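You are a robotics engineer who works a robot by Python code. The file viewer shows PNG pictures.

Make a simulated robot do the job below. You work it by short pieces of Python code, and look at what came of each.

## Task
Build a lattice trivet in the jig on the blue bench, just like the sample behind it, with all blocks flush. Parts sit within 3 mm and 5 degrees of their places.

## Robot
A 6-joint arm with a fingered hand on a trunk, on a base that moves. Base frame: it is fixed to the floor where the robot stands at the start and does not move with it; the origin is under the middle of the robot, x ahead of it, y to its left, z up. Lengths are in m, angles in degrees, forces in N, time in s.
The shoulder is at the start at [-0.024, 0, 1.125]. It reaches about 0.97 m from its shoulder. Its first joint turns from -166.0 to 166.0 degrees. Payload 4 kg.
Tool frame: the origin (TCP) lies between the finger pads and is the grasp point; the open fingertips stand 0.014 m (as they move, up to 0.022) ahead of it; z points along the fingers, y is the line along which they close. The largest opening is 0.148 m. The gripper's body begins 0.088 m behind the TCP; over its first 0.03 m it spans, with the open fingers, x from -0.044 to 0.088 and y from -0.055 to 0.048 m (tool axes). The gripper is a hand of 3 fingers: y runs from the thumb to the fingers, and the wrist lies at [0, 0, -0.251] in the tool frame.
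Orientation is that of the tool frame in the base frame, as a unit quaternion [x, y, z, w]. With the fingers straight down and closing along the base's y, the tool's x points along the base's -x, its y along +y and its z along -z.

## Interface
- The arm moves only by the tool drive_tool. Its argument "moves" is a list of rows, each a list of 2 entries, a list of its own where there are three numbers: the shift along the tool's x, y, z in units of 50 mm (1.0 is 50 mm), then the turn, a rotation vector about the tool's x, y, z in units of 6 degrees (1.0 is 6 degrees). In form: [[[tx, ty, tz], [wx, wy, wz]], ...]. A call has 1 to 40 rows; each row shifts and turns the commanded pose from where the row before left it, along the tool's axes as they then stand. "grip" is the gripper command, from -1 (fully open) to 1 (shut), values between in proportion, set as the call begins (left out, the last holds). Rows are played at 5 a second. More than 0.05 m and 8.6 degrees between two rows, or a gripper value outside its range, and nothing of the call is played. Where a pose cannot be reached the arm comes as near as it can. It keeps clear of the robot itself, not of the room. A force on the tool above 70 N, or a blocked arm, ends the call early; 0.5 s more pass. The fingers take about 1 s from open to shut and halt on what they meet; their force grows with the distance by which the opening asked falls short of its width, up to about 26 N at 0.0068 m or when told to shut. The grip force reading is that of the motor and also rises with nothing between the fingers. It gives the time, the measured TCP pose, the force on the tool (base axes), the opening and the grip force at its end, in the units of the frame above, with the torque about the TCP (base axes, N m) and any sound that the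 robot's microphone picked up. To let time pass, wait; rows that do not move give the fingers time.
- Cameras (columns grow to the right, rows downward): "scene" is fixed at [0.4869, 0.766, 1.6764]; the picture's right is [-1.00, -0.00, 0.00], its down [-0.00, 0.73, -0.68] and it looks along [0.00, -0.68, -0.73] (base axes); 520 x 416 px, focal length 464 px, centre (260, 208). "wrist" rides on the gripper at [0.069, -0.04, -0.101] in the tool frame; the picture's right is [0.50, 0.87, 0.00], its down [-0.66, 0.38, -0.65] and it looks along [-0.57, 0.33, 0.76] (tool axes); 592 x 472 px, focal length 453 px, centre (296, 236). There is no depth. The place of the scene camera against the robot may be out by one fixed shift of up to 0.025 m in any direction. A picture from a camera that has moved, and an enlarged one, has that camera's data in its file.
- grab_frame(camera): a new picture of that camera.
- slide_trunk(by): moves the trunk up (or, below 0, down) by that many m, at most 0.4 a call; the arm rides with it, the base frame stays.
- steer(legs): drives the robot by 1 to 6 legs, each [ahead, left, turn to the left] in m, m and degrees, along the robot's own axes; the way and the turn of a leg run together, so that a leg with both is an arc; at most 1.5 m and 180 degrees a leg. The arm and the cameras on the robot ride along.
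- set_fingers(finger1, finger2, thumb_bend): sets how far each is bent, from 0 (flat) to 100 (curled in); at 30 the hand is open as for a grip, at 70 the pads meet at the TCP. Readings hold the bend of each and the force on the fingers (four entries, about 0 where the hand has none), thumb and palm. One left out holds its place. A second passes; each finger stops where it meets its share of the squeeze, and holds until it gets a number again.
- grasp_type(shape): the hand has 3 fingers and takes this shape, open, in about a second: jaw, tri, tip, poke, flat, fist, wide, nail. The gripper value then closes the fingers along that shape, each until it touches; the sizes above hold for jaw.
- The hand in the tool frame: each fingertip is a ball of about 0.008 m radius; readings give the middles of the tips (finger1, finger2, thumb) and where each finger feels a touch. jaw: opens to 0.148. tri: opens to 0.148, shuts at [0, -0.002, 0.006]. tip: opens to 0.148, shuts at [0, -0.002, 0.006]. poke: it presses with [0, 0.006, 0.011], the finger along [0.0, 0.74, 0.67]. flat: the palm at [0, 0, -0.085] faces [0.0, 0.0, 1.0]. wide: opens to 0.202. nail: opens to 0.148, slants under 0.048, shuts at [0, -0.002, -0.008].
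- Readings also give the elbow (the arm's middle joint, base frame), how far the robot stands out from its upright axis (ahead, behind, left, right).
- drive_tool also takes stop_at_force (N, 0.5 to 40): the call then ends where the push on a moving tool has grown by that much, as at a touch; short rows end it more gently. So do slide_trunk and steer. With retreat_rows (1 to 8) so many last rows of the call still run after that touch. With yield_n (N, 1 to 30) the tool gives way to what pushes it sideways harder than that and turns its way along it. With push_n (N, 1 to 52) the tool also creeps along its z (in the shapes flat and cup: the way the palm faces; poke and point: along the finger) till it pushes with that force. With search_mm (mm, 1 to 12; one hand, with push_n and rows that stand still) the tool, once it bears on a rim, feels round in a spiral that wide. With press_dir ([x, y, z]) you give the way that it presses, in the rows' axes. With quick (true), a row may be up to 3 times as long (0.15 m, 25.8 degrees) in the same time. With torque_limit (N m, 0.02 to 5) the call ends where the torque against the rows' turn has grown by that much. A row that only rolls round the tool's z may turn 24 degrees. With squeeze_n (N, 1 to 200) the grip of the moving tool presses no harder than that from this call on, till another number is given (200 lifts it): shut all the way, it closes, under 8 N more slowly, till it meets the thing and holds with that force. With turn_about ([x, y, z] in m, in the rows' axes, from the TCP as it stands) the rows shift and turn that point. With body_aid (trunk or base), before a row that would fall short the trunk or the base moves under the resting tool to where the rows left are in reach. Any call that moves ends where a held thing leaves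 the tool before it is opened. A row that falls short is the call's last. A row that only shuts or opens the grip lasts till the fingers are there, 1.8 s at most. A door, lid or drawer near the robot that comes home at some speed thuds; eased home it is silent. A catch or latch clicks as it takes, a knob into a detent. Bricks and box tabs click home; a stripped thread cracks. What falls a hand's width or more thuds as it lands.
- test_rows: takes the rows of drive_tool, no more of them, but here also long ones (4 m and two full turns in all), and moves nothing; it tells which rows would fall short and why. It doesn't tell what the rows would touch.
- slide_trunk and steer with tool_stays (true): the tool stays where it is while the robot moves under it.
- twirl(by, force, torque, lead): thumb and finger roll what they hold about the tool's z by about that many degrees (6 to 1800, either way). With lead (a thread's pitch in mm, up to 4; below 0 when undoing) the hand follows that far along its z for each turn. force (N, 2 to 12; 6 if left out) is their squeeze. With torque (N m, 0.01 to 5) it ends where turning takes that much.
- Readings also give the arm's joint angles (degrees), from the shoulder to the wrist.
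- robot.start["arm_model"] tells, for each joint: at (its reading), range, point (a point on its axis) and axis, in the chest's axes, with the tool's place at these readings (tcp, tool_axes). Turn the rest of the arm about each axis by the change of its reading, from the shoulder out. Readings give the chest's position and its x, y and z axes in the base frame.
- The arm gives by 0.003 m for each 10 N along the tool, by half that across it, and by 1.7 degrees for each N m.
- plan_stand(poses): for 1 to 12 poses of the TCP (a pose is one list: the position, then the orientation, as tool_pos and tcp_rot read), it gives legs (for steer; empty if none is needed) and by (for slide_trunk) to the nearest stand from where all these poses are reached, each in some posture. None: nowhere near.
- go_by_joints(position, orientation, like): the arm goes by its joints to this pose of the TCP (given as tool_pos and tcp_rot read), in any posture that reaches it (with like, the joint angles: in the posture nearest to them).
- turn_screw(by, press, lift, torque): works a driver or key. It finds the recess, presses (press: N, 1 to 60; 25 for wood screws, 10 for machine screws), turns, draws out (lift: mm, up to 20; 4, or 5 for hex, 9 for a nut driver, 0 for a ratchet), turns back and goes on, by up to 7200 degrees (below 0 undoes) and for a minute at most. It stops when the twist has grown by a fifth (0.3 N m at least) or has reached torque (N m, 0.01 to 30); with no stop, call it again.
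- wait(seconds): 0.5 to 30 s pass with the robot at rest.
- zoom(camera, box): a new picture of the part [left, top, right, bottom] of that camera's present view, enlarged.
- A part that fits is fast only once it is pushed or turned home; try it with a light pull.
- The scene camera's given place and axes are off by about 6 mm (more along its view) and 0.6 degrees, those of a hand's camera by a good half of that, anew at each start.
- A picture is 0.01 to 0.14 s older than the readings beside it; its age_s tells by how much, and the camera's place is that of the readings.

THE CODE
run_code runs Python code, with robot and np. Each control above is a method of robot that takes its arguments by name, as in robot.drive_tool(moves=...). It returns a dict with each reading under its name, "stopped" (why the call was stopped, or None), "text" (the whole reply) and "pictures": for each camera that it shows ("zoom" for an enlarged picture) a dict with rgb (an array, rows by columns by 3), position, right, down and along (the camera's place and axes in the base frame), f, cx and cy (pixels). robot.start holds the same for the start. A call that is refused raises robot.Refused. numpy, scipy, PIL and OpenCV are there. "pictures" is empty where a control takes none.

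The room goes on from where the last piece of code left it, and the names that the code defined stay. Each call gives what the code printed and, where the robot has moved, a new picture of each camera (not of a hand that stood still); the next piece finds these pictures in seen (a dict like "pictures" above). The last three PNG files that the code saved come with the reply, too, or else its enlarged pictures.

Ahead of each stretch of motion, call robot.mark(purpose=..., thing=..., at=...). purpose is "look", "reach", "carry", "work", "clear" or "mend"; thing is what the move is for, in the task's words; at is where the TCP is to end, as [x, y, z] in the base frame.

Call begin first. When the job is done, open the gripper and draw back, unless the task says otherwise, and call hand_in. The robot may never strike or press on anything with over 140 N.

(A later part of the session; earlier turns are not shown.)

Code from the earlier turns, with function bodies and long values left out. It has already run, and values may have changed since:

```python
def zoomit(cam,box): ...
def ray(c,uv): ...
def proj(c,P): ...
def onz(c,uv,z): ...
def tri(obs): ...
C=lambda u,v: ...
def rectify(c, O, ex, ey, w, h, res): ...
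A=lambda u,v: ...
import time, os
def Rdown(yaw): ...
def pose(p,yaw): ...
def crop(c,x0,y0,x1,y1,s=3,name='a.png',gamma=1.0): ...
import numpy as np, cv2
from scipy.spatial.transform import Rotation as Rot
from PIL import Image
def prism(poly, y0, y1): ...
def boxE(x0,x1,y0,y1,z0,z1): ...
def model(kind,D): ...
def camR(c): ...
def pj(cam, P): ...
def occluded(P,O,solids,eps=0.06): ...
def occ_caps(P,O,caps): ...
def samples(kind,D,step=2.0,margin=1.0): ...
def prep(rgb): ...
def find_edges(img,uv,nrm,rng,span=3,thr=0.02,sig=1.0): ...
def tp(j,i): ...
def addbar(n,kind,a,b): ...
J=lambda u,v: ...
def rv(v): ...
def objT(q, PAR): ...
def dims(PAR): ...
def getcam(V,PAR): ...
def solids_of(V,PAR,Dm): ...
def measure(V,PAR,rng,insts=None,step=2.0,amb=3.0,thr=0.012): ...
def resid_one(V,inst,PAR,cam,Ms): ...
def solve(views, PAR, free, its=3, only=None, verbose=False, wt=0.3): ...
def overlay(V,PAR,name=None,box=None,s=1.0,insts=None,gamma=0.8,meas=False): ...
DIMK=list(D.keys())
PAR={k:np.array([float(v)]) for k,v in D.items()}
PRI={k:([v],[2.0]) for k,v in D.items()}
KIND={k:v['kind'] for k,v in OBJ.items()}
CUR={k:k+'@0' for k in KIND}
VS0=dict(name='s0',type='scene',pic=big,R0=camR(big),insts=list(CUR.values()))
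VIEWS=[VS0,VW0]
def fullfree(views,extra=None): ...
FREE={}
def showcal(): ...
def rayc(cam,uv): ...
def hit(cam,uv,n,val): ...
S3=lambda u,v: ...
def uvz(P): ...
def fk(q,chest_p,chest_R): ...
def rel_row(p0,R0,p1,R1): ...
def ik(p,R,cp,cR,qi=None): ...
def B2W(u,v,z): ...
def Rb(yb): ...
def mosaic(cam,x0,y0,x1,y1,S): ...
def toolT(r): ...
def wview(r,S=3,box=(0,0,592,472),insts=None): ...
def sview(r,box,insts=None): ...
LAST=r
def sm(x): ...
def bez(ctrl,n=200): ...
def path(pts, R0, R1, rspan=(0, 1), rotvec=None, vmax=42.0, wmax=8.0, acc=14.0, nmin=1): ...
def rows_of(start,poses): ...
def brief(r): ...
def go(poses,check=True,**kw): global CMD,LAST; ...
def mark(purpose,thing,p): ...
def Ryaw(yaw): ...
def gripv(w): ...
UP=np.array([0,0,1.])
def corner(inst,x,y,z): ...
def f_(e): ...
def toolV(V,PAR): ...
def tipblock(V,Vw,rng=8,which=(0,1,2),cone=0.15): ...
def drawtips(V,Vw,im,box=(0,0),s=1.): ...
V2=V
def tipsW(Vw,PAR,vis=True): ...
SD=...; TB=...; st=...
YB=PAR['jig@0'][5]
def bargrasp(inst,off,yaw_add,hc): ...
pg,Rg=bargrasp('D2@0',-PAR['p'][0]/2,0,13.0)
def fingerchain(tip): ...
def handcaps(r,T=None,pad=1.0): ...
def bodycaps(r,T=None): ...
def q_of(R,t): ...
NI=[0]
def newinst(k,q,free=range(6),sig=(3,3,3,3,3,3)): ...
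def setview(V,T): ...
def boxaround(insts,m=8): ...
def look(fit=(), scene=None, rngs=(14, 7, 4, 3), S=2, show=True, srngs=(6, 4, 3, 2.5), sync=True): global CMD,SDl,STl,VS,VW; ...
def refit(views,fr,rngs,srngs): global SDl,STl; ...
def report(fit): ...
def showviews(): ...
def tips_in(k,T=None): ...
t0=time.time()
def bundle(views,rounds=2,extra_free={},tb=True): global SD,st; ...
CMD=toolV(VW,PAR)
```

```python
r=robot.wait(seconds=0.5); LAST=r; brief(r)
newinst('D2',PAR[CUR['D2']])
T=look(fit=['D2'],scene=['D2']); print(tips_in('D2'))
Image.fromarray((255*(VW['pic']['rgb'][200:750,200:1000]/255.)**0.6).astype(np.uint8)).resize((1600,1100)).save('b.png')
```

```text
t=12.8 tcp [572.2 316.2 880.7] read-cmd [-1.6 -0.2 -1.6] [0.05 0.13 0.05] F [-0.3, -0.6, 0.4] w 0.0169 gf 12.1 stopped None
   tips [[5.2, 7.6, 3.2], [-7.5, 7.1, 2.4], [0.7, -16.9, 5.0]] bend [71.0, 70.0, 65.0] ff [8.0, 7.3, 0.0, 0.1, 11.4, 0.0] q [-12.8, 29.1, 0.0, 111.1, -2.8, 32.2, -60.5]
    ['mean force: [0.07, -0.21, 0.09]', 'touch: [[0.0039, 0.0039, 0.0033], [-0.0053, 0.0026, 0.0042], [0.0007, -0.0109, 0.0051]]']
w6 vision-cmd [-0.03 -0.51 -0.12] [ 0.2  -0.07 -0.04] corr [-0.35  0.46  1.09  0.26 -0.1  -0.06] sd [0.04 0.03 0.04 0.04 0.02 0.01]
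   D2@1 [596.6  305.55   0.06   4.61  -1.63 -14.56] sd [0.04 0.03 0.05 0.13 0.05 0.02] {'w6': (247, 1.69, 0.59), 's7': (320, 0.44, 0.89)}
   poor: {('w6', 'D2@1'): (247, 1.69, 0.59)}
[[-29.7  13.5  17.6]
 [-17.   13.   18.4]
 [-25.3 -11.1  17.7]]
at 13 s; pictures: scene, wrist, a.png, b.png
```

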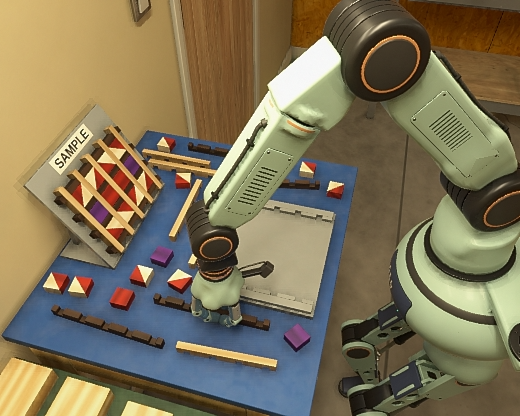

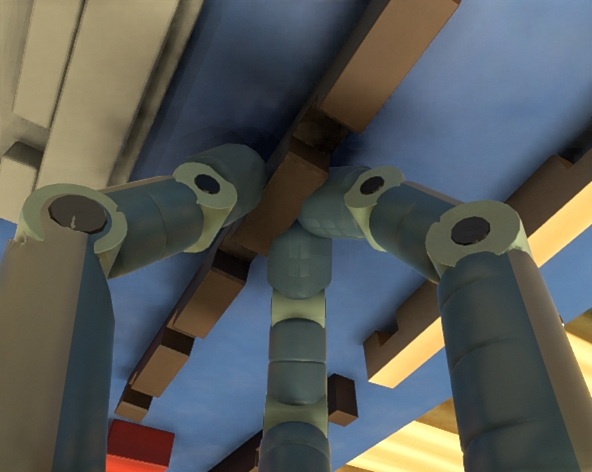

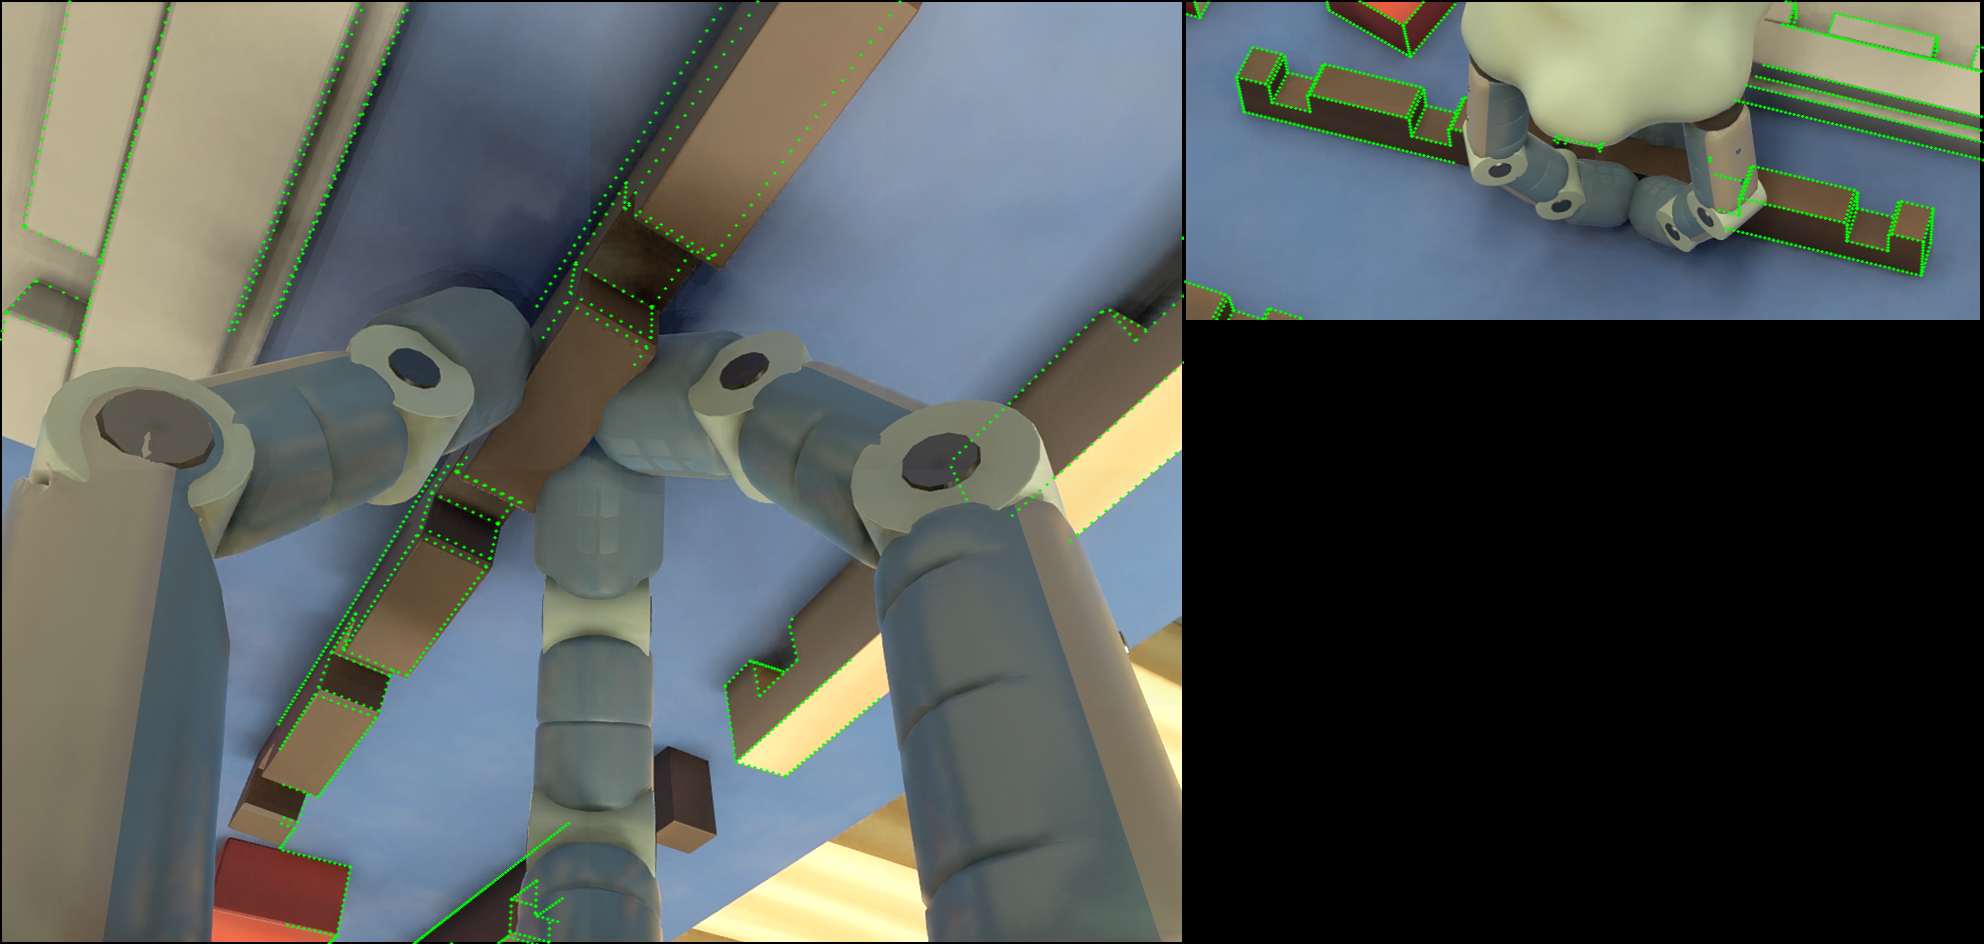

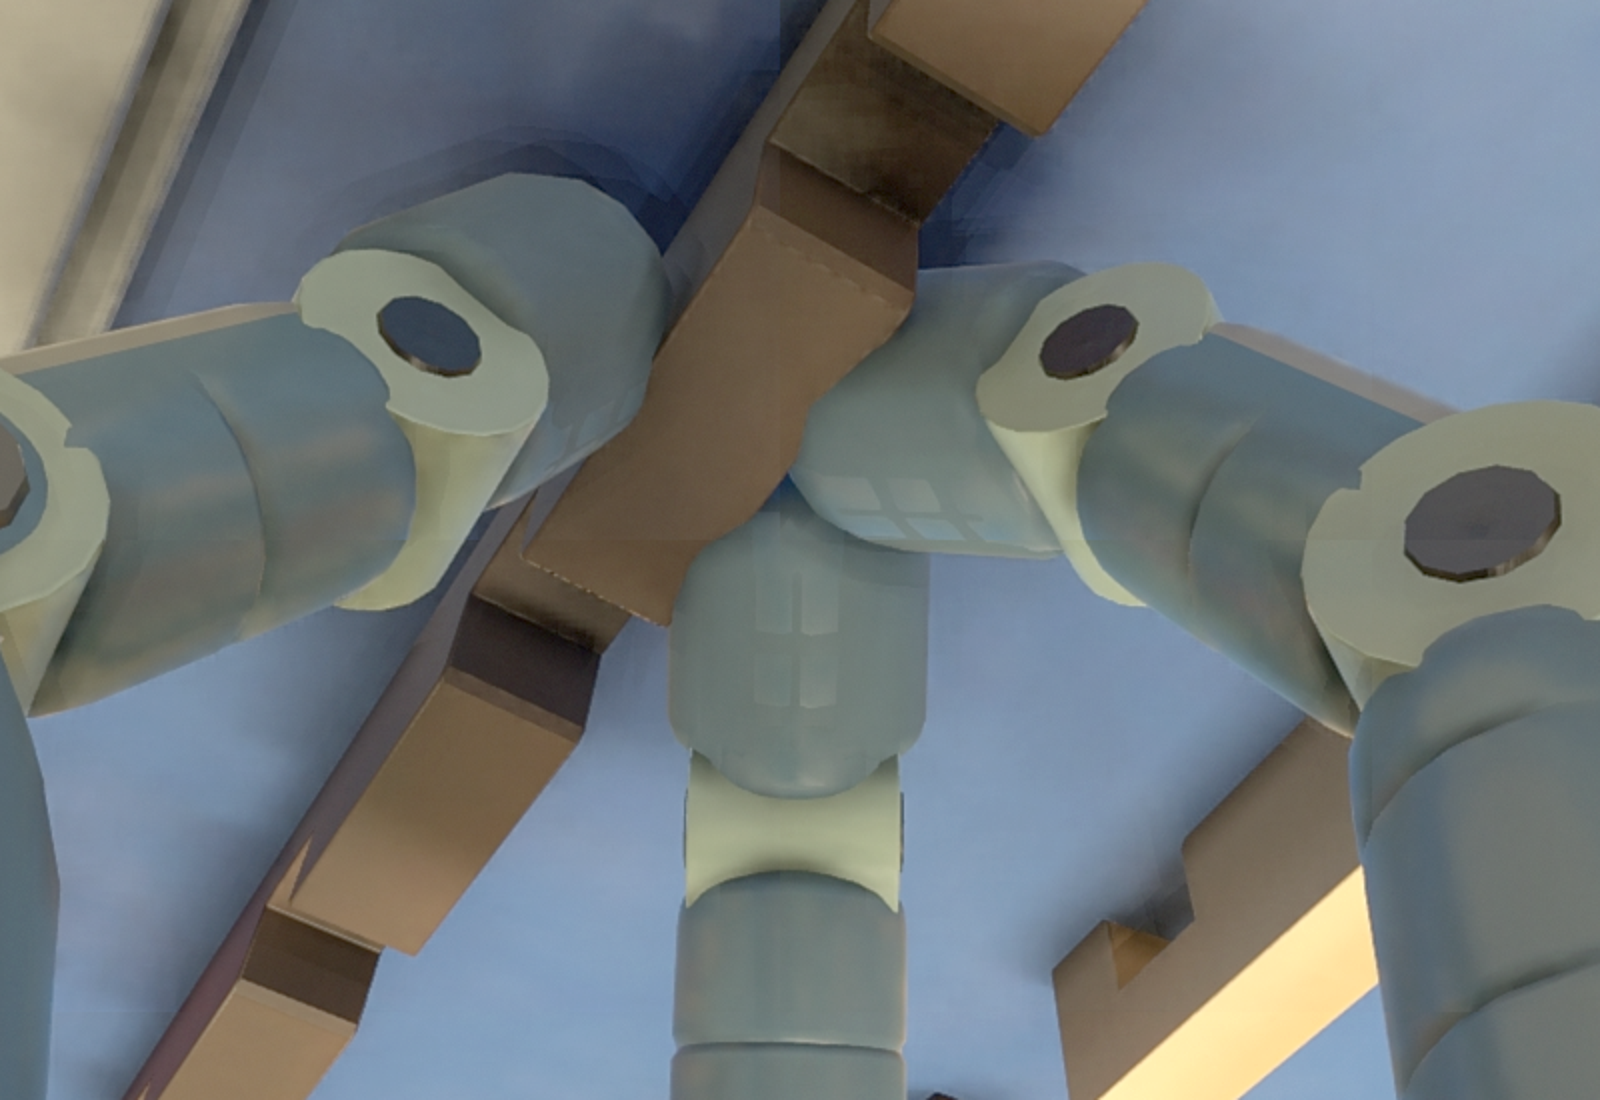

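```python
i=CUR['D2']; PRI[i]=(PAR[i].copy(),np.array([5,5,5,10,10,5.]))
refit([VW,VS],{VW['name']:range(6),i:range(6)},(24,16,10,6,4,3),(6,4,3,3,3,2.5)); report(['D2']); print(PAR['D2@0'])
CMD=toolV(VW,PAR); print(tips_in('D2'))
def inhand(k,T=None):
    t,R=T or CMD; Ro,to=objT(PAR[CUR[k]],PAR); return R.T@Ro,R.T@(to-t)
def rollpitch(k):
    Ro,to=objT(PAR[CUR[k]],PAR); return 'pitch(+x end up) %.2f roll(+y side up) %.2f'%(np.degrees(np.arcsin(Ro[2,0])),np.degrees(np.arcsin(Ro[2,1])))
print(rollpitch('D2')); showviews()
```

```text
D2@1 [596.45 306.21   1.18   4.85  -0.87 -15.06] sd [0.03 0.02 0.04 0.09 0.03 0.01] {'w6': (407, 0.3, 0.98), 's7': (320, 0.32, 0.96)}
[595.5912 304.8486   0.       0.       0.     -14.5719]
[[-29.7  12.5  16.1]
 [-17.   12.2  17.1]
 [-25.  -12.   16.3]]
pitch(+x end up) -0.42 roll(+y side up) 4.91
at 13 s; pictures: a.png
```

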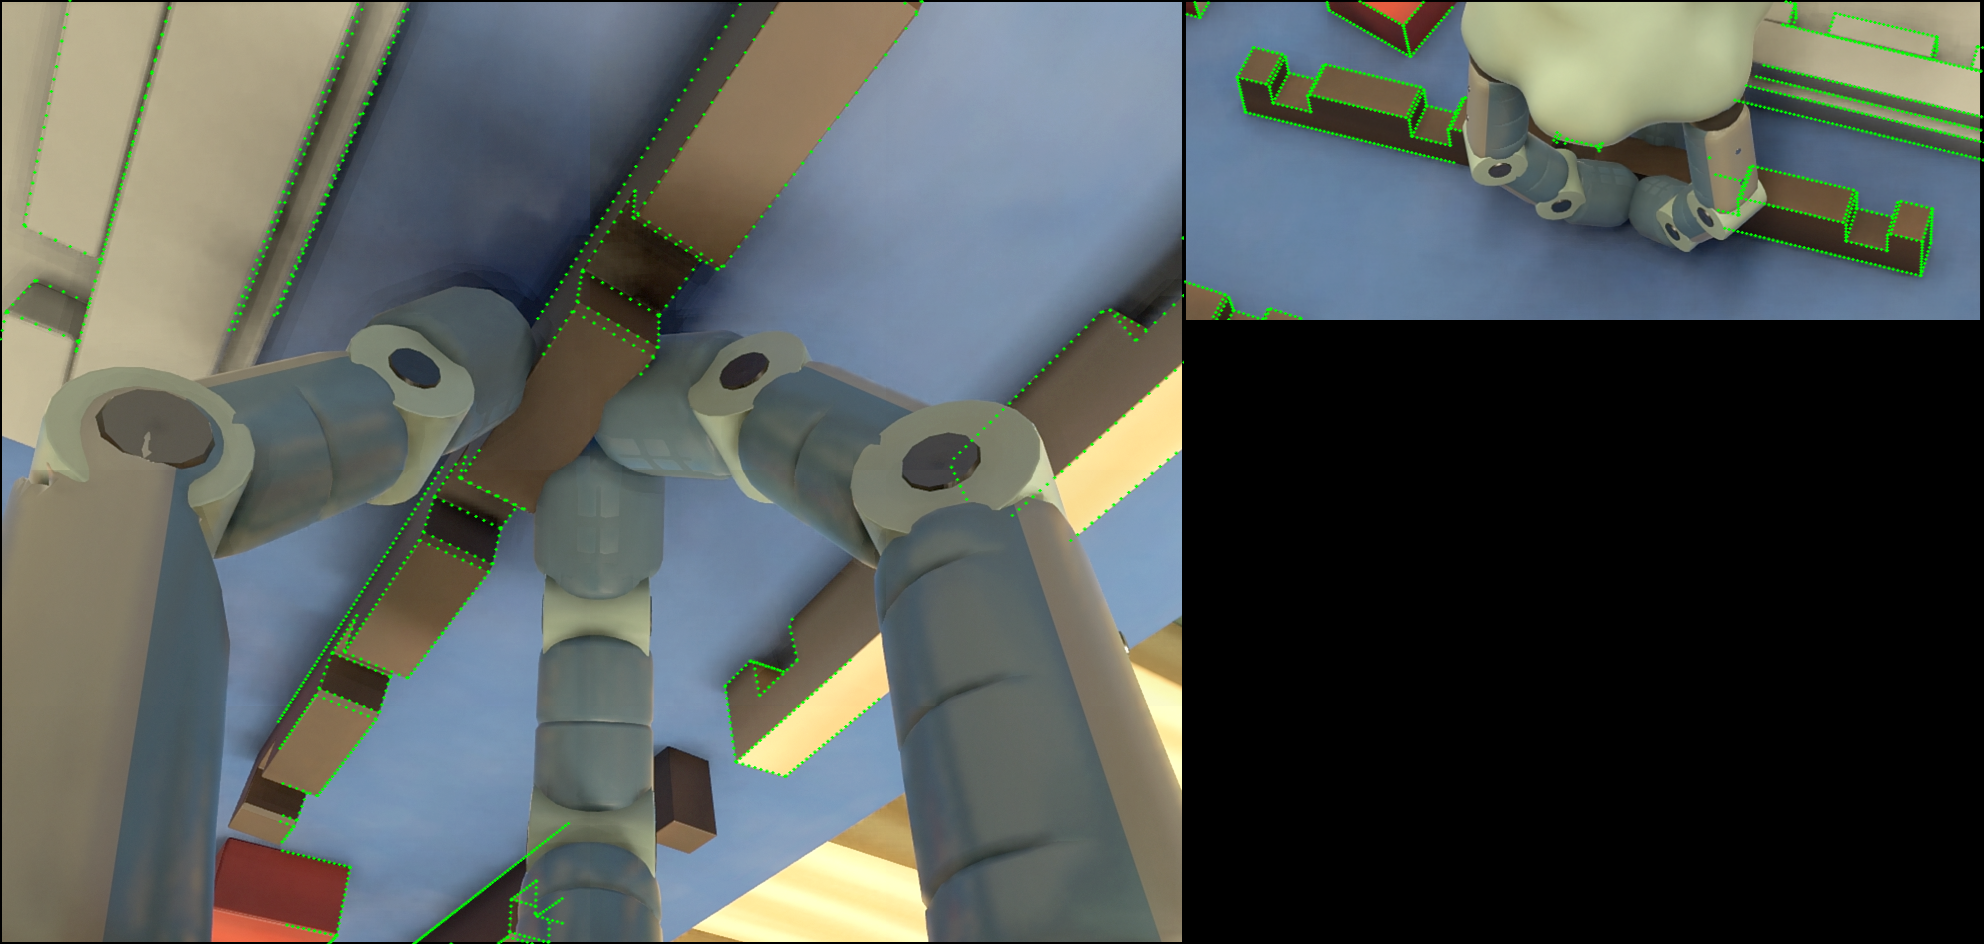

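```python
def jigpose(x,y,z,yaw):
    Rj,tj=objT(PAR['jig@0'],PAR); return Rj@rv([0,0,yaw]),tj+Rj@np.array([x,y,PAR['jt'][0]+z])
def toolfor(objpose,ih):
    R=objpose[0]@ih[0].T; return objpose[1]-R@ih[1],R
def transit(T1,h0=45,h1=35,rspan=(0.15,0.85),rotvec=None,T0=None,via=None,**kw):
    T0=T0 or CMD; a,b=T0[0],T1[0]; top=max(a[2]+h0,b[2]+h1); a2=np.r_[a[:2],top+h0*0.25]; b2=np.r_[b[:2],top+h1*0.25]
    ctrl=[a,a2,a2]+([np.r_[via[:2],top+10]]*2 if via is not None else [])+[b2,b2,b]
    return path(bez(ctrl),T0[1],T1[1],rspan=rspan,rotvec=rotvec,**kw)
def predict(k,ih):
    t,R=CMD; return newinst(k,q_of(R@ih[0],t+R@ih[1]),sig=(4,4,4,6,6,3))
def relerr(k,tgt):
    Ro,to=objT(PAR[CUR[k]],PAR); Rt,tt=tgt; hc=np.array([0,0,5.])
    d=Rt.T@(to-tt); e=np.degrees(Rot.from_matrix(Rt.T@Ro).as_rotvec())
    print('   part-target in part axes: d',d.round(2),'roll,pitch,yaw',e.round(2)); return d,e
P=PAR['p'][0]
IH=inhand('D2'); TGT=jigpose(1.5*P,0,0,-90); TH=toolfor((TGT[0],TGT[1]+UP*15),IH)
mark('carry','dark bar',toolfor(TGT,IH)[0])
r=go(transit(TH,h0=50,h1=25,rspan=(0.18,0.88),vmax=36,acc=10))
predict('D2',IH); T=look(fit=['D2'],scene=['D2','jig'],rngs=(24,14,8,4,3),srngs=(8,6,4,3,2.5)); relerr('D2',TGT); print(tips_in('D2'))
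```

```text
17 rows
t=16.6 tcp [548.9 156.8 906.8] read-cmd [-1.   1.3  0.1] [-0.58 -0.21 -0.11] F [0.4, 0.2, -0.6] w 0.0163 gf 12.3 stopped None
   tips [[5.2, 5.9, 3.0], [-7.1, 5.6, 3.5], [0.7, -16.9, 5.0]] bend [71.0, 71.0, 65.0] ff [9.8, 8.0, 0.1, 0.0, 13.8, 0.0] q [7.3, 24.8, 0.0, 113.6, 1.1, 38.4, 6.8]
    ['touch: [[0.0045, 0.0019, 0.0061], [-0.0065, 0.0021, 0.005], [-0.0002, -0.0123, 0.0055]]', "joints allow a turn about the tool's z of: [160.0, -180.0]"]
w8 vision-cmd [-0.13  0.92  1.07] [-0.54 -0.19 -0.19] corr [ 0.31  0.82  1.23 -0.03 -0.06 -0.07] sd [0.03 0.05 0.07 0.01 0.02 0.01]
   D2@2 [ 537.36  134.72   27.01    0.94   -0.24 -105.55] sd [0.03 0.12 0.13 0.05 0.09 0.02] {'w8': (379, 0.24, 0.99), 's9': (251, 0.29, 0.98)}
   part-target in part axes: d [-1.14 -1.42 15.74] roll,pitch,yaw [-0.02  0.97 -0.27]
[[-29.7  11.8  16.3]
 [-17.4  11.6  16.2]
 [-25.  -11.1  16.1]]
at 17 s; pictures: scene, wrist, a.png
```

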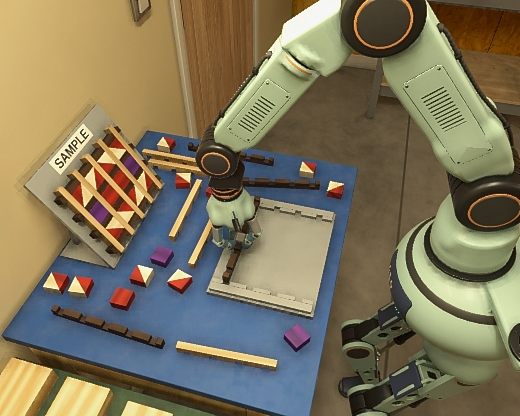

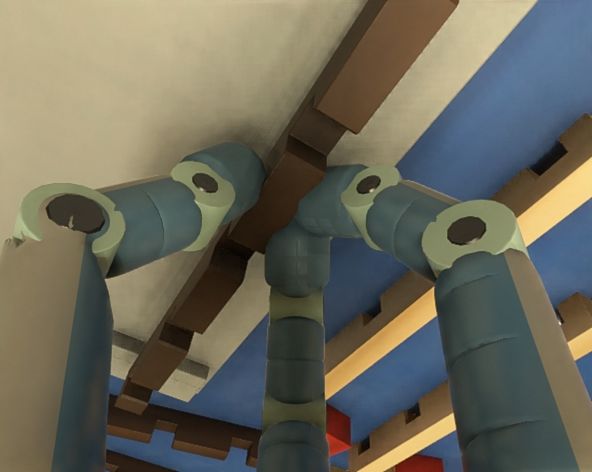

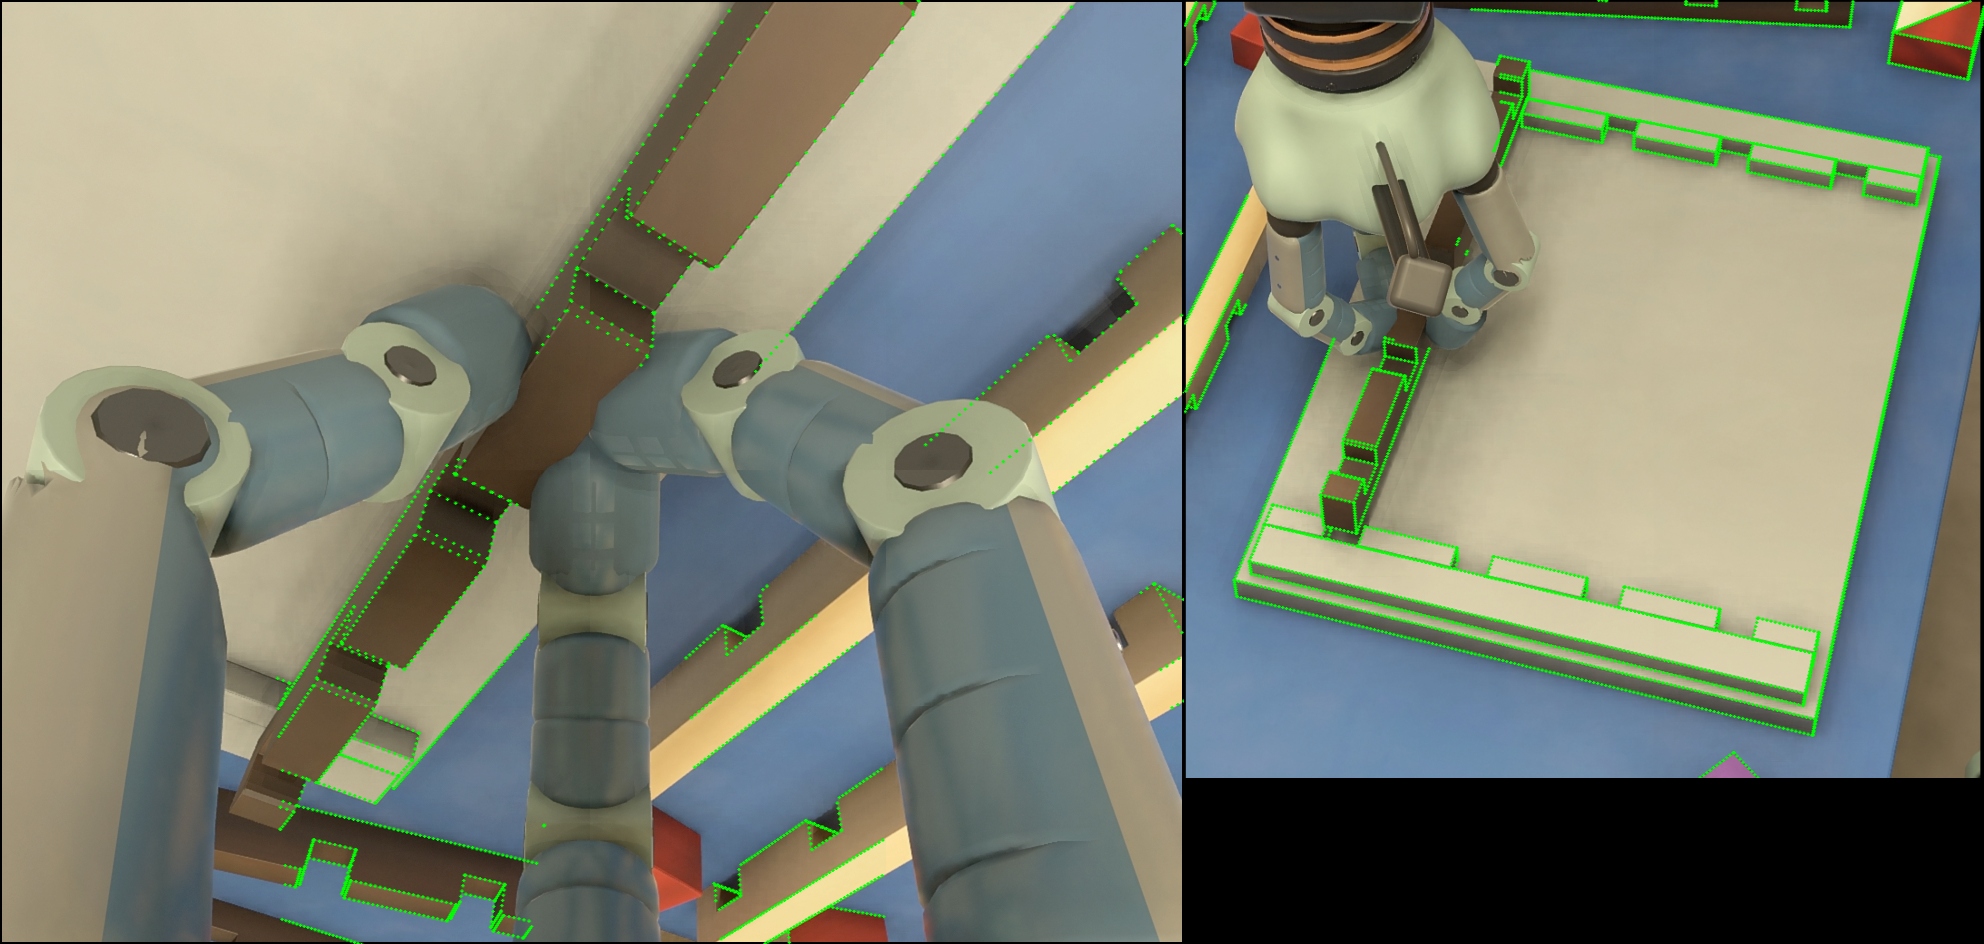

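```python
def lower(k,dz,thing,**kw):
    global IH
    IH=inhand(k); T1=toolfor((TGT[0],TGT[1]+UP*dz),IH)
    mark('carry',thing,toolfor(TGT,IH)[0])
    a=CMD[0]; b=T1[0]; mid=np.r_[b[:2],a[2]*0.7+b[2]*0.3]
    return go(path(bez([a,mid,b]),CMD[1],T1[1],rspan=(0,0.7),vmax=kw.pop('vmax',8),acc=kw.pop('acc',4),nmin=kw.pop('nmin',2)),**kw)
r=lower('D2',10.5,'dark bar')
predict('D2',IH); T=look(fit=['D2'],scene=['D2','jig']); relerr('D2',TGT)
```

```text
3 rows
t=17.7 tcp [550.  155.6 901.3] read-cmd [-0.8  0.3 -0.8] [0.24 0.24 0.25] F [0.7, -0.8, 2.9] w 0.0151 gf 11.9 stopped None
   tips [[4.6, 6.2, 3.8], [-9.0, 6.6, 3.0], [-0.2, -17.9, 6.8]] bend [71.0, 70.0, 65.0] ff [10.1, 8.2, 0.0, 0.1, 14.3, 0.0] q [6.8, 25.8, 0.0, 113.2, -0.3, 38.0, 8.0]
    ['touch: [[0.0036, 0.0018, 0.0061], [-0.0062, 0.0008, 0.0048], [-0.0004, -0.0133, 0.0058]]', "joints allow a turn about the tool's z of: [160.0, -180.0]"]
w10 vision-cmd [ 0.05  0.75 -0.72] [0.16 0.05 0.11] corr [-0.95  0.92  1.85 -0.01 -0.09 -0.07] sd [0.03 0.05 0.06 0.01 0.02 0.01]
   D2@3 [ 537.65  134.06   20.93    0.09    0.28 -106.44] sd [0.03 0.11 0.12 0.05 0.09 0.02] {'w10': (384, 0.29, 0.99), 's11': (264, 0.35, 0.95)}
   part-target in part axes: d [-0.59 -0.97  9.66] roll,pitch,yaw [-0.29  0.01 -1.16]
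at 18 s; pictures: scene, wrist, a.png
```

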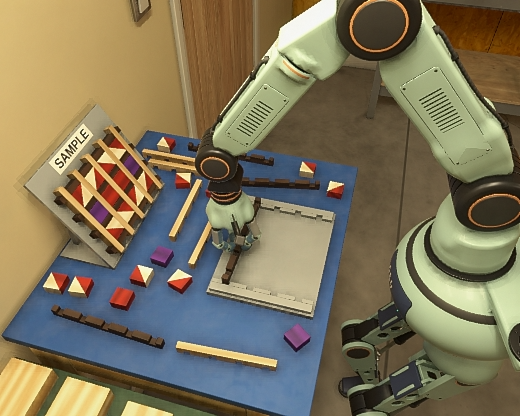

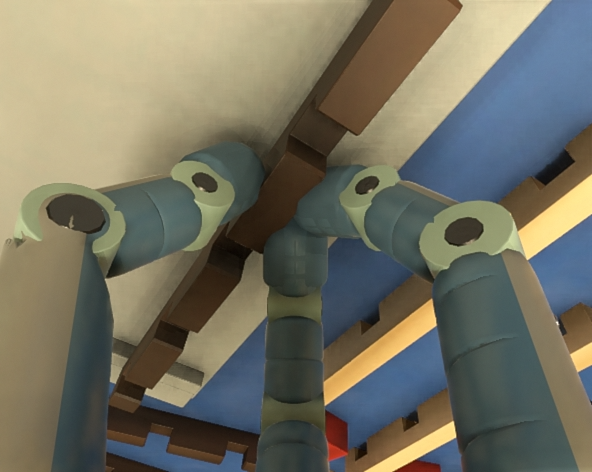

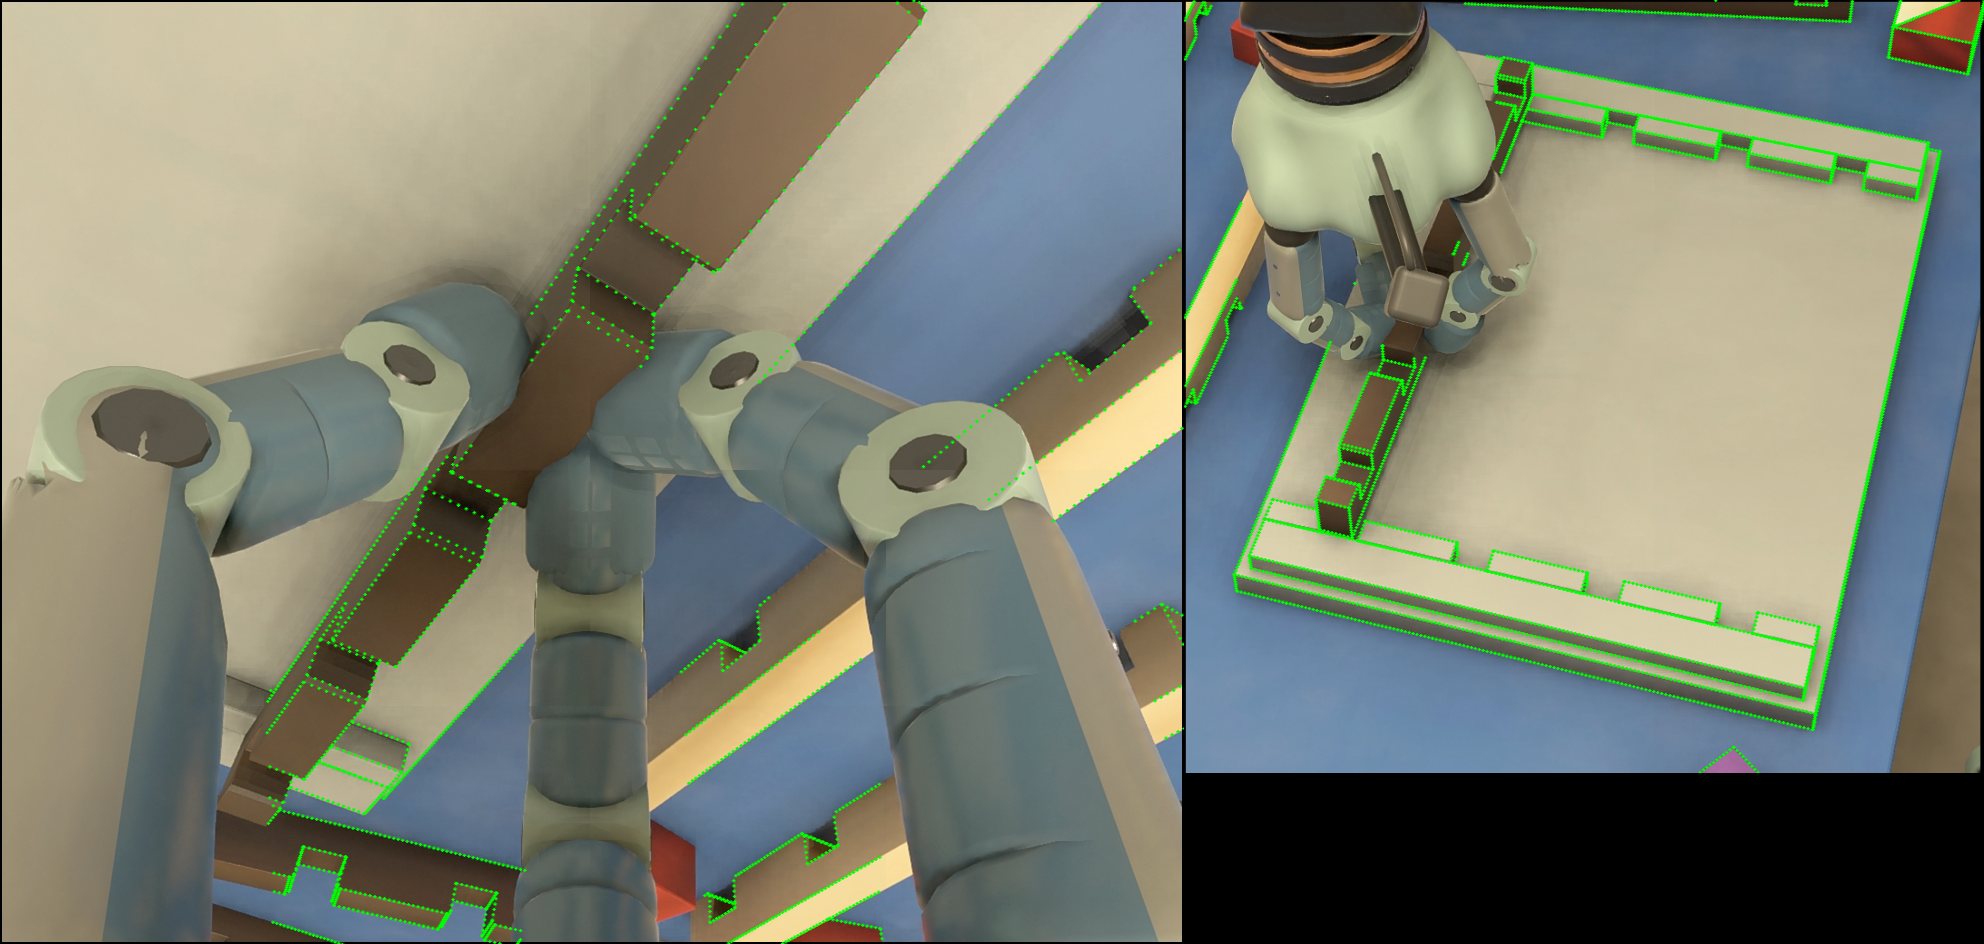

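```python
p=zoomit('scene',[200,245,260,300]); a=cv2.resize((255*(p['rgb']/255.)**0.7).astype(np.uint8),None,fx=1.8,fy=1.8,interpolation=cv2.INTER_CUBIC)
p=zoomit('wrist',[100,325,220,420]); b=cv2.resize((255*(p['rgb']/255.)**0.6).astype(np.uint8),None,fx=1.587,fy=1.587,interpolation=cv2.INTER_CUBIC)
n=min(len(a),len(b)); Image.fromarray(np.hstack([a[:n],b[:n]])).save('a.png')
print(LAST['text'])
```

```text
clock: 17.7
tool_pos: [0.55, 0.1556, 0.9013]
tcp_rot: [0.79, 0.612, -0.035, -0.022]
wrist_force: [0.7, -0.8, 2.9]
moment: [0.03, -0.03, -0.03]
gripper_width: 0.0151
finger_force: 11.9
shape: jaw
bend: [71.0, 70.0, 65.0]
finger forces: [10.1, 8.2, 0.0, 0.1, 14.3, 0.0]
fingertips: [[0.0046, 0.0062, 0.0038], [-0.009, 0.0066, 0.003], [-0.0002, -0.0179, 0.0068]]
touch: [[0.0036, 0.0018, 0.0061], [-0.0062, 0.0008, 0.0048], [-0.0004, -0.0133, 0.0058]]
joint angles: [6.8, 25.8, 0.0, 113.2, -0.3, 38.0, 8.0]
elbow: [0.349, 0.1894, 1.4167]
joints allow a turn about the tool's z of: [160.0, -180.0]
trunk travel left (down, up): [-0.275, 0.042]
robot x, y, heading: [0.1362, 0.2131, 0.3]
stands out: [0.483, 0.278, 0.346, 0.26]
chest position: [0.0834, 0.2124, 1.1307]
chest axes: [[0.9912, -0.0001, -0.1322], [0.0001, 1.0, 0.0], [0.1322, 0.0, 0.9912]]
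stops so far: 1
at 18 s; pictures: a.png
```

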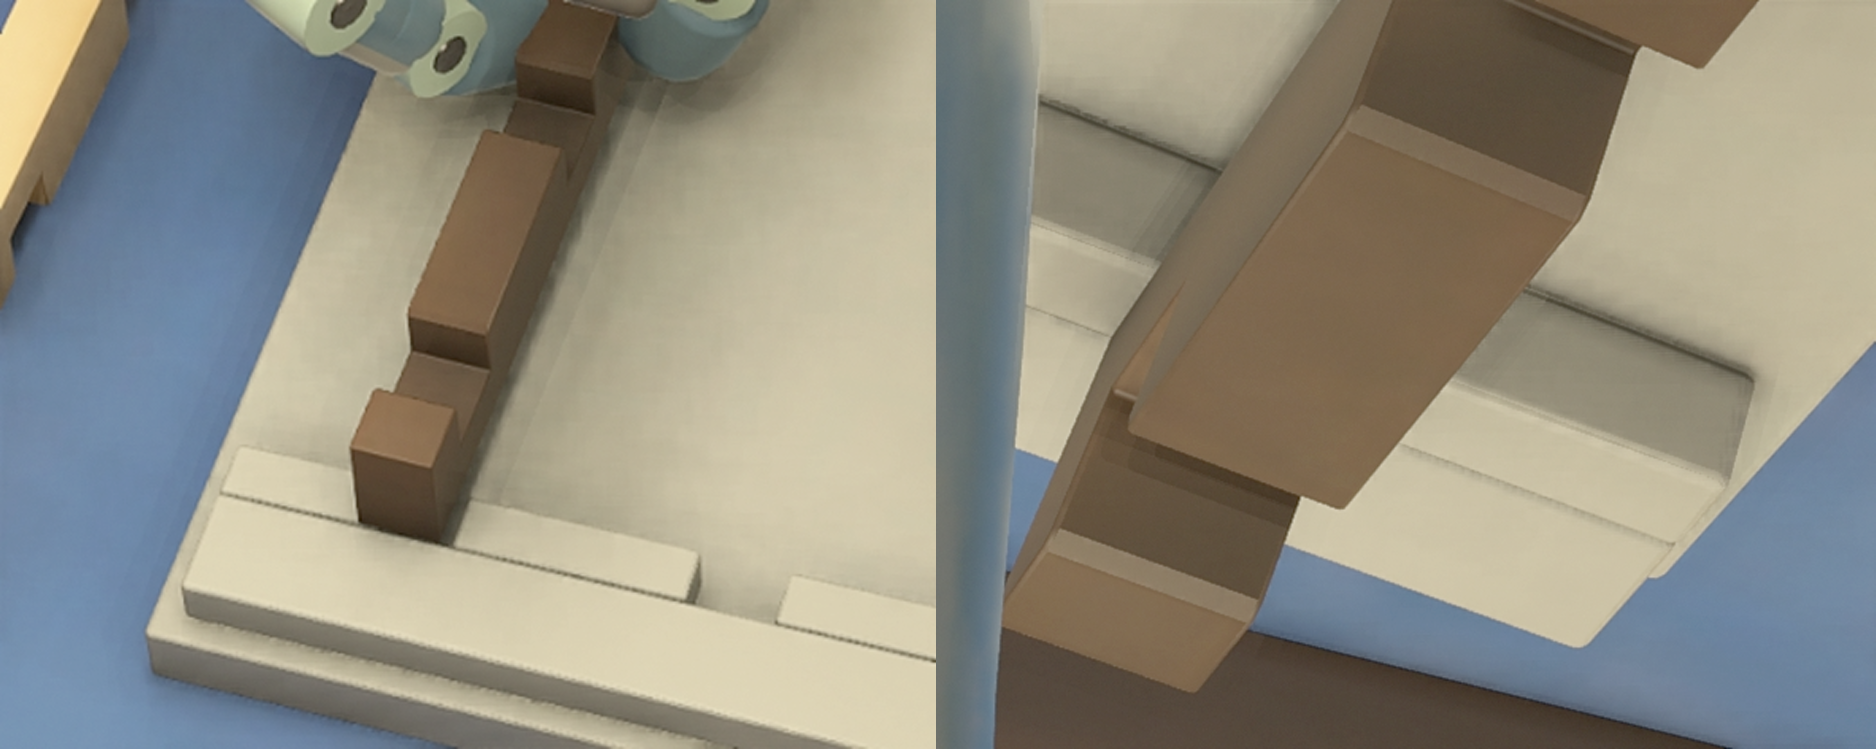

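```python
PAR['rj']=np.array([1.0]);PRI['rj']=([1.0],[1.]);PAR['rp']=np.array([0.5]);PRI['rp']=([0.5],[1.]); DIMK+=['rj','rp']
def roundoff(kind,Dm,idx,P_obj,cam_obj):
    E,B=model(kind,Dm); bi=idx//12; ctr=(B[:,0::2]+B[:,1::2])/2
    e=E[idx]; ax=np.abs(e[:,1]-e[:,0]).argmax(1); s=np.sign((e[:,0]+e[:,1])/2-ctr[bi]); I3=np.eye(3); r_=np.arange(len(idx))
    a1=(ax+1)%3;a2=(ax+2)%3; n1=I3[a1]*s[r_,a1][:,None]; n2=I3[a2]*s[r_,a2][:,None]
    v=cam_obj-P_obj; c1=(v*n1).sum(1); c2=(v*n2).sum(1); both=(c1>0)&(c2>0)
    ns=np.abs(c2)[:,None]*n1+np.abs(c1)[:,None]*n2; ns[both]=(n1+n2)[both]; ns/=np.linalg.norm(ns,axis=1)[:,None]
    return ns-n1-n2,both
s_=open('vis2.py').read()
m_=s_[s_.index('def measure'):s_.index('def resid_one')]
m_=m_.replace("        tg=pj(cam,P+dv*0.5)-uv;","""        ro=None;both=np.zeros(len(idx),bool)
        if kind in('jig','plain'):
            ro,both=roundoff(kind,Dm,idx,(P-t)@R,(cam[0]-t)@R); P=P+(ro*Dm['rj' if kind=='jig' else 'rp'])@R.T; uv=pj(cam,P)
        tg=pj(cam,P+dv*0.5)-uv;""").replace("sig=np.hypot(0.5,0.08/mmpp[ok]))","sig=np.hypot(0.5,np.where(both,0.35,0.12 if kind=='jig' else 0.08)[ok]/mmpp[ok]),ro=None if ro is None else ro[ok])")
exec(m_)
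def resid_one(V,inst,PAR,cam,Ms):
    m=V['meas'][inst]; kind=KIND[inst.split('@')[0]]; E=Ms(kind); R,t=objT(PAR[inst],PAR)
    P=E[m['idx'],0]*(1-m['ts'][:,None])+E[m['idx'],1]*m['ts'][:,None]
    if m.get('ro') is not None: P=P+m['ro']*PAR['rj' if kind=='jig' else 'rp'][0]
    return ((pj(cam,P@R.T+t)-m['q'])*m['n']).sum(1)/m['sig']
# the seams between teeth and rail are not outer edges: leave out samples there
_samples=samples
def samples(kind,D,step=2.0,margin=1.0):
    idx,ts=_samples(kind,D,step,max(margin,2.0) if kind=='jig' and margin>0.5 else margin)
    if kind=='jig':
        E,B=model(kind,D); e=E[idx]; Pp=e[:,0]+(e[:,1]-e[:,0])*ts[:,None]; seam=np.abs(np.abs(Pp[:,1])-D['ji']/2)<1e-6
        bi=idx//12; rail=(bi==1)|(bi==7); xs=np.abs((Pp[:,0]/D['p']+2)%1-0.5)*D['p']
        keep=~seam|(rail&(xs<D['js']/2-1)&(np.abs(Pp[:,0])<2*D['p'])); idx,ts=idx[keep],ts[keep]
    return idx,ts
PAR['jh'][0]=9.0
for v in VIEWS:
    for i in v['insts']:
        if i in PRI and '@' in i: PRI[i]=(PAR[i].copy(),np.full(6,10.))
bundle(VIEWS,rounds=3,extra_free={'fw':[0],'fs':[0],'c':[0]}); print(PAR['fw'],PAR['fs'])
print({k:np.round(v,2).tolist() for k,v in st.items() if k[1]=='jig@0'})
P=PAR['p'][0]; CMD=toolV(VW,PAR); TGT=jigpose(1.5*P,0,0,-90); relerr('D2',TGT)
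```

```text
{'w': 12.86, 'h': 19.54, 'p': 50.1, 'c': 0.98, 'Ld': 237.17, 'Ll': 187.07, 'nd': 13.73, 'nl': 13.69, 'hn': 9.55, 'b': 36.06, 'hb': 19.45, 'bp': 35.94, 'hbp': 19.48, 'jt': 11.59, 'jh': 8.67, 'jX': 220.36, 'jY': 280.67, 'jx': 210.12, 'ji': 238.26, 'jo': 272.3, 'jtooth': 219.78, 'js': 13.93, 'zt': 859.51, 'rj': 0.54, 'rp': 0.37}
scene [ 9.8997  8.2406  0.203   0.0243 -0.1764  0.0071] [1.2107 1.1396 1.5525 0.0148 0.0853 0.0911]
mount [ 1.2732 -1.2467 -3.8655  0.0838  0.2159 -0.1318] [0.2825 0.4979 0.6146 0.047  0.0897 0.1007]
zt [859.5105] [0.8286]
jig@0 [466.0767 152.5742   0.       0.       0.     -15.2552] [0.4535 0.449  0.124 ]
w0 [ 0.02  0.43 -0.08 -0.04  0.01 -0.04] [0.42 0.53 1.52]
w1 [ 0.46  0.67 -0.12 -0.02 -0.02 -0.02] [1.64 1.73 0.35]
w2 [ 0.14 -1.18 -1.25 -0.03  0.    0.1 ] [1.28 0.18 0.11]
w4 [-0.15  0.67  0.34  0.09 -0.04 -0.02] [ 1.8  -0.07  0.71]
w6 [-0.01  0.33  0.35  0.11 -0.05 -0.01] [ 1.93 -0.41  0.72]
w8 [ 0.49  0.21  0.51 -0.02 -0.01 -0.04] [ 1.07 -1.02  0.22]
w10 [-0.77  0.32  1.13  0.01 -0.03 -0.03] [ 1.06 -0.15 -0.65]
[-0.0003] [-0.0004]
{('s0', 'jig@0'): [1069.0, 0.36, 1.0], ('w0', 'jig@0'): [892.0, 0.33, 0.95], ('w1', 'jig@0'): [466.0, 0.2, 0.99], ('w2', 'jig@0'): [125.0, 0.48, 0.98], ('w4', 'jig@0'): [155.0, 0.25, 1.0], ('s5', 'jig@0'): [194.0, 0.3, 1.0], ('w6', 'jig@0'): [169.0, 0.32, 0.99], ('s7', 'jig@0'): [200.0, 0.32, 0.99], ('w8', 'jig@0'): [152.0, 0.13, 0.98], ('s9', 'jig@0'): [912.0, 0.37, 1.0], ('w10', 'jig@0'): [154.0, 0.15, 0.99], ('s11', 'jig@0'): [904.0, 0.37, 0.99]}
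   part-target in part axes: d [-0.38 -0.93  9.4 ] roll,pitch,yaw [-0.28 -0.   -1.17]
at 18 s; pictures: none, as the robot has not moved
```

```python
IH=inhand('D2'); T1=toolfor((TGT[0],TGT[1]+UP*11.2),IH)
mark('carry','dark bar',toolfor(TGT,IH)[0])
r=go([(CMD[0]+UP*1.6+(T1[0]-CMD[0])*[.3,.3,0],CMD[1]),T1,T1,T1])
predict('D2',IH); T=look(fit=['D2'],scene=['D2','jig']); relerr('D2',TGT)
def ihdiff(a,b): print('   in-hand change',(b[1]-a[1]).round(2),np.degrees(Rot.from_matrix(a[0].T@b[0]).as_rotvec()).round(2))
ihdiff(IH,inhand('D2'))
```

```text
4 rows
t=18.6 tcp [550.2 155.6 901.4] read-cmd [-1.1  0.5 -1.1] [ 0.18 -0.15 -0.16] F [0.5, 0.5, -1.0] w 0.0151 gf 12.4 stopped None
   tips [[5.4, 6.3, 3.2], [-9.0, 6.6, 3.0], [-0.2, -17.9, 6.8]] bend [71.0, 70.0, 65.0] ff [9.9, 7.8, 0.0, 0.0, 14.7, 0.0] q [6.9, 25.4, 0.0, 113.6, -0.3, 37.5, 6.9]
    ['mean force: [-0.38, -0.13, -0.69]', 'touch: [[0.0046, 0.0013, 0.0065], [-0.0076, 0.0011, 0.0055], [-0.0007, -0.0135, 0.0057]]', "joints allow a turn about the tool's z of: [160.0, -180.0]"]
w12 vision-cmd [-0.5  -0.16 -0.46] [ 0.11 -0.14 -0.14] corr [ 0.15  0.12  0.26  0.   -0.09 -0.05] sd [0.03 0.05 0.07 0.01 0.02 0.01]
   D2@4 [ 538.    132.85   21.79    0.69   -0.18 -105.11] sd [0.03 0.11 0.12 0.04 0.09 0.02] {'w12': (373, 0.27, 0.99), 's13': (236, 0.33, 0.97)}
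   part-target in part axes: d [ 0.11 -0.57 10.2 ] roll,pitch,yaw [-0.01  0.71  0.14]
   in-hand change [ 0.13 -0.07  0.47] [-0.11  0.57  0.28]
at 19 s; pictures: scene, wrist, a.png
```

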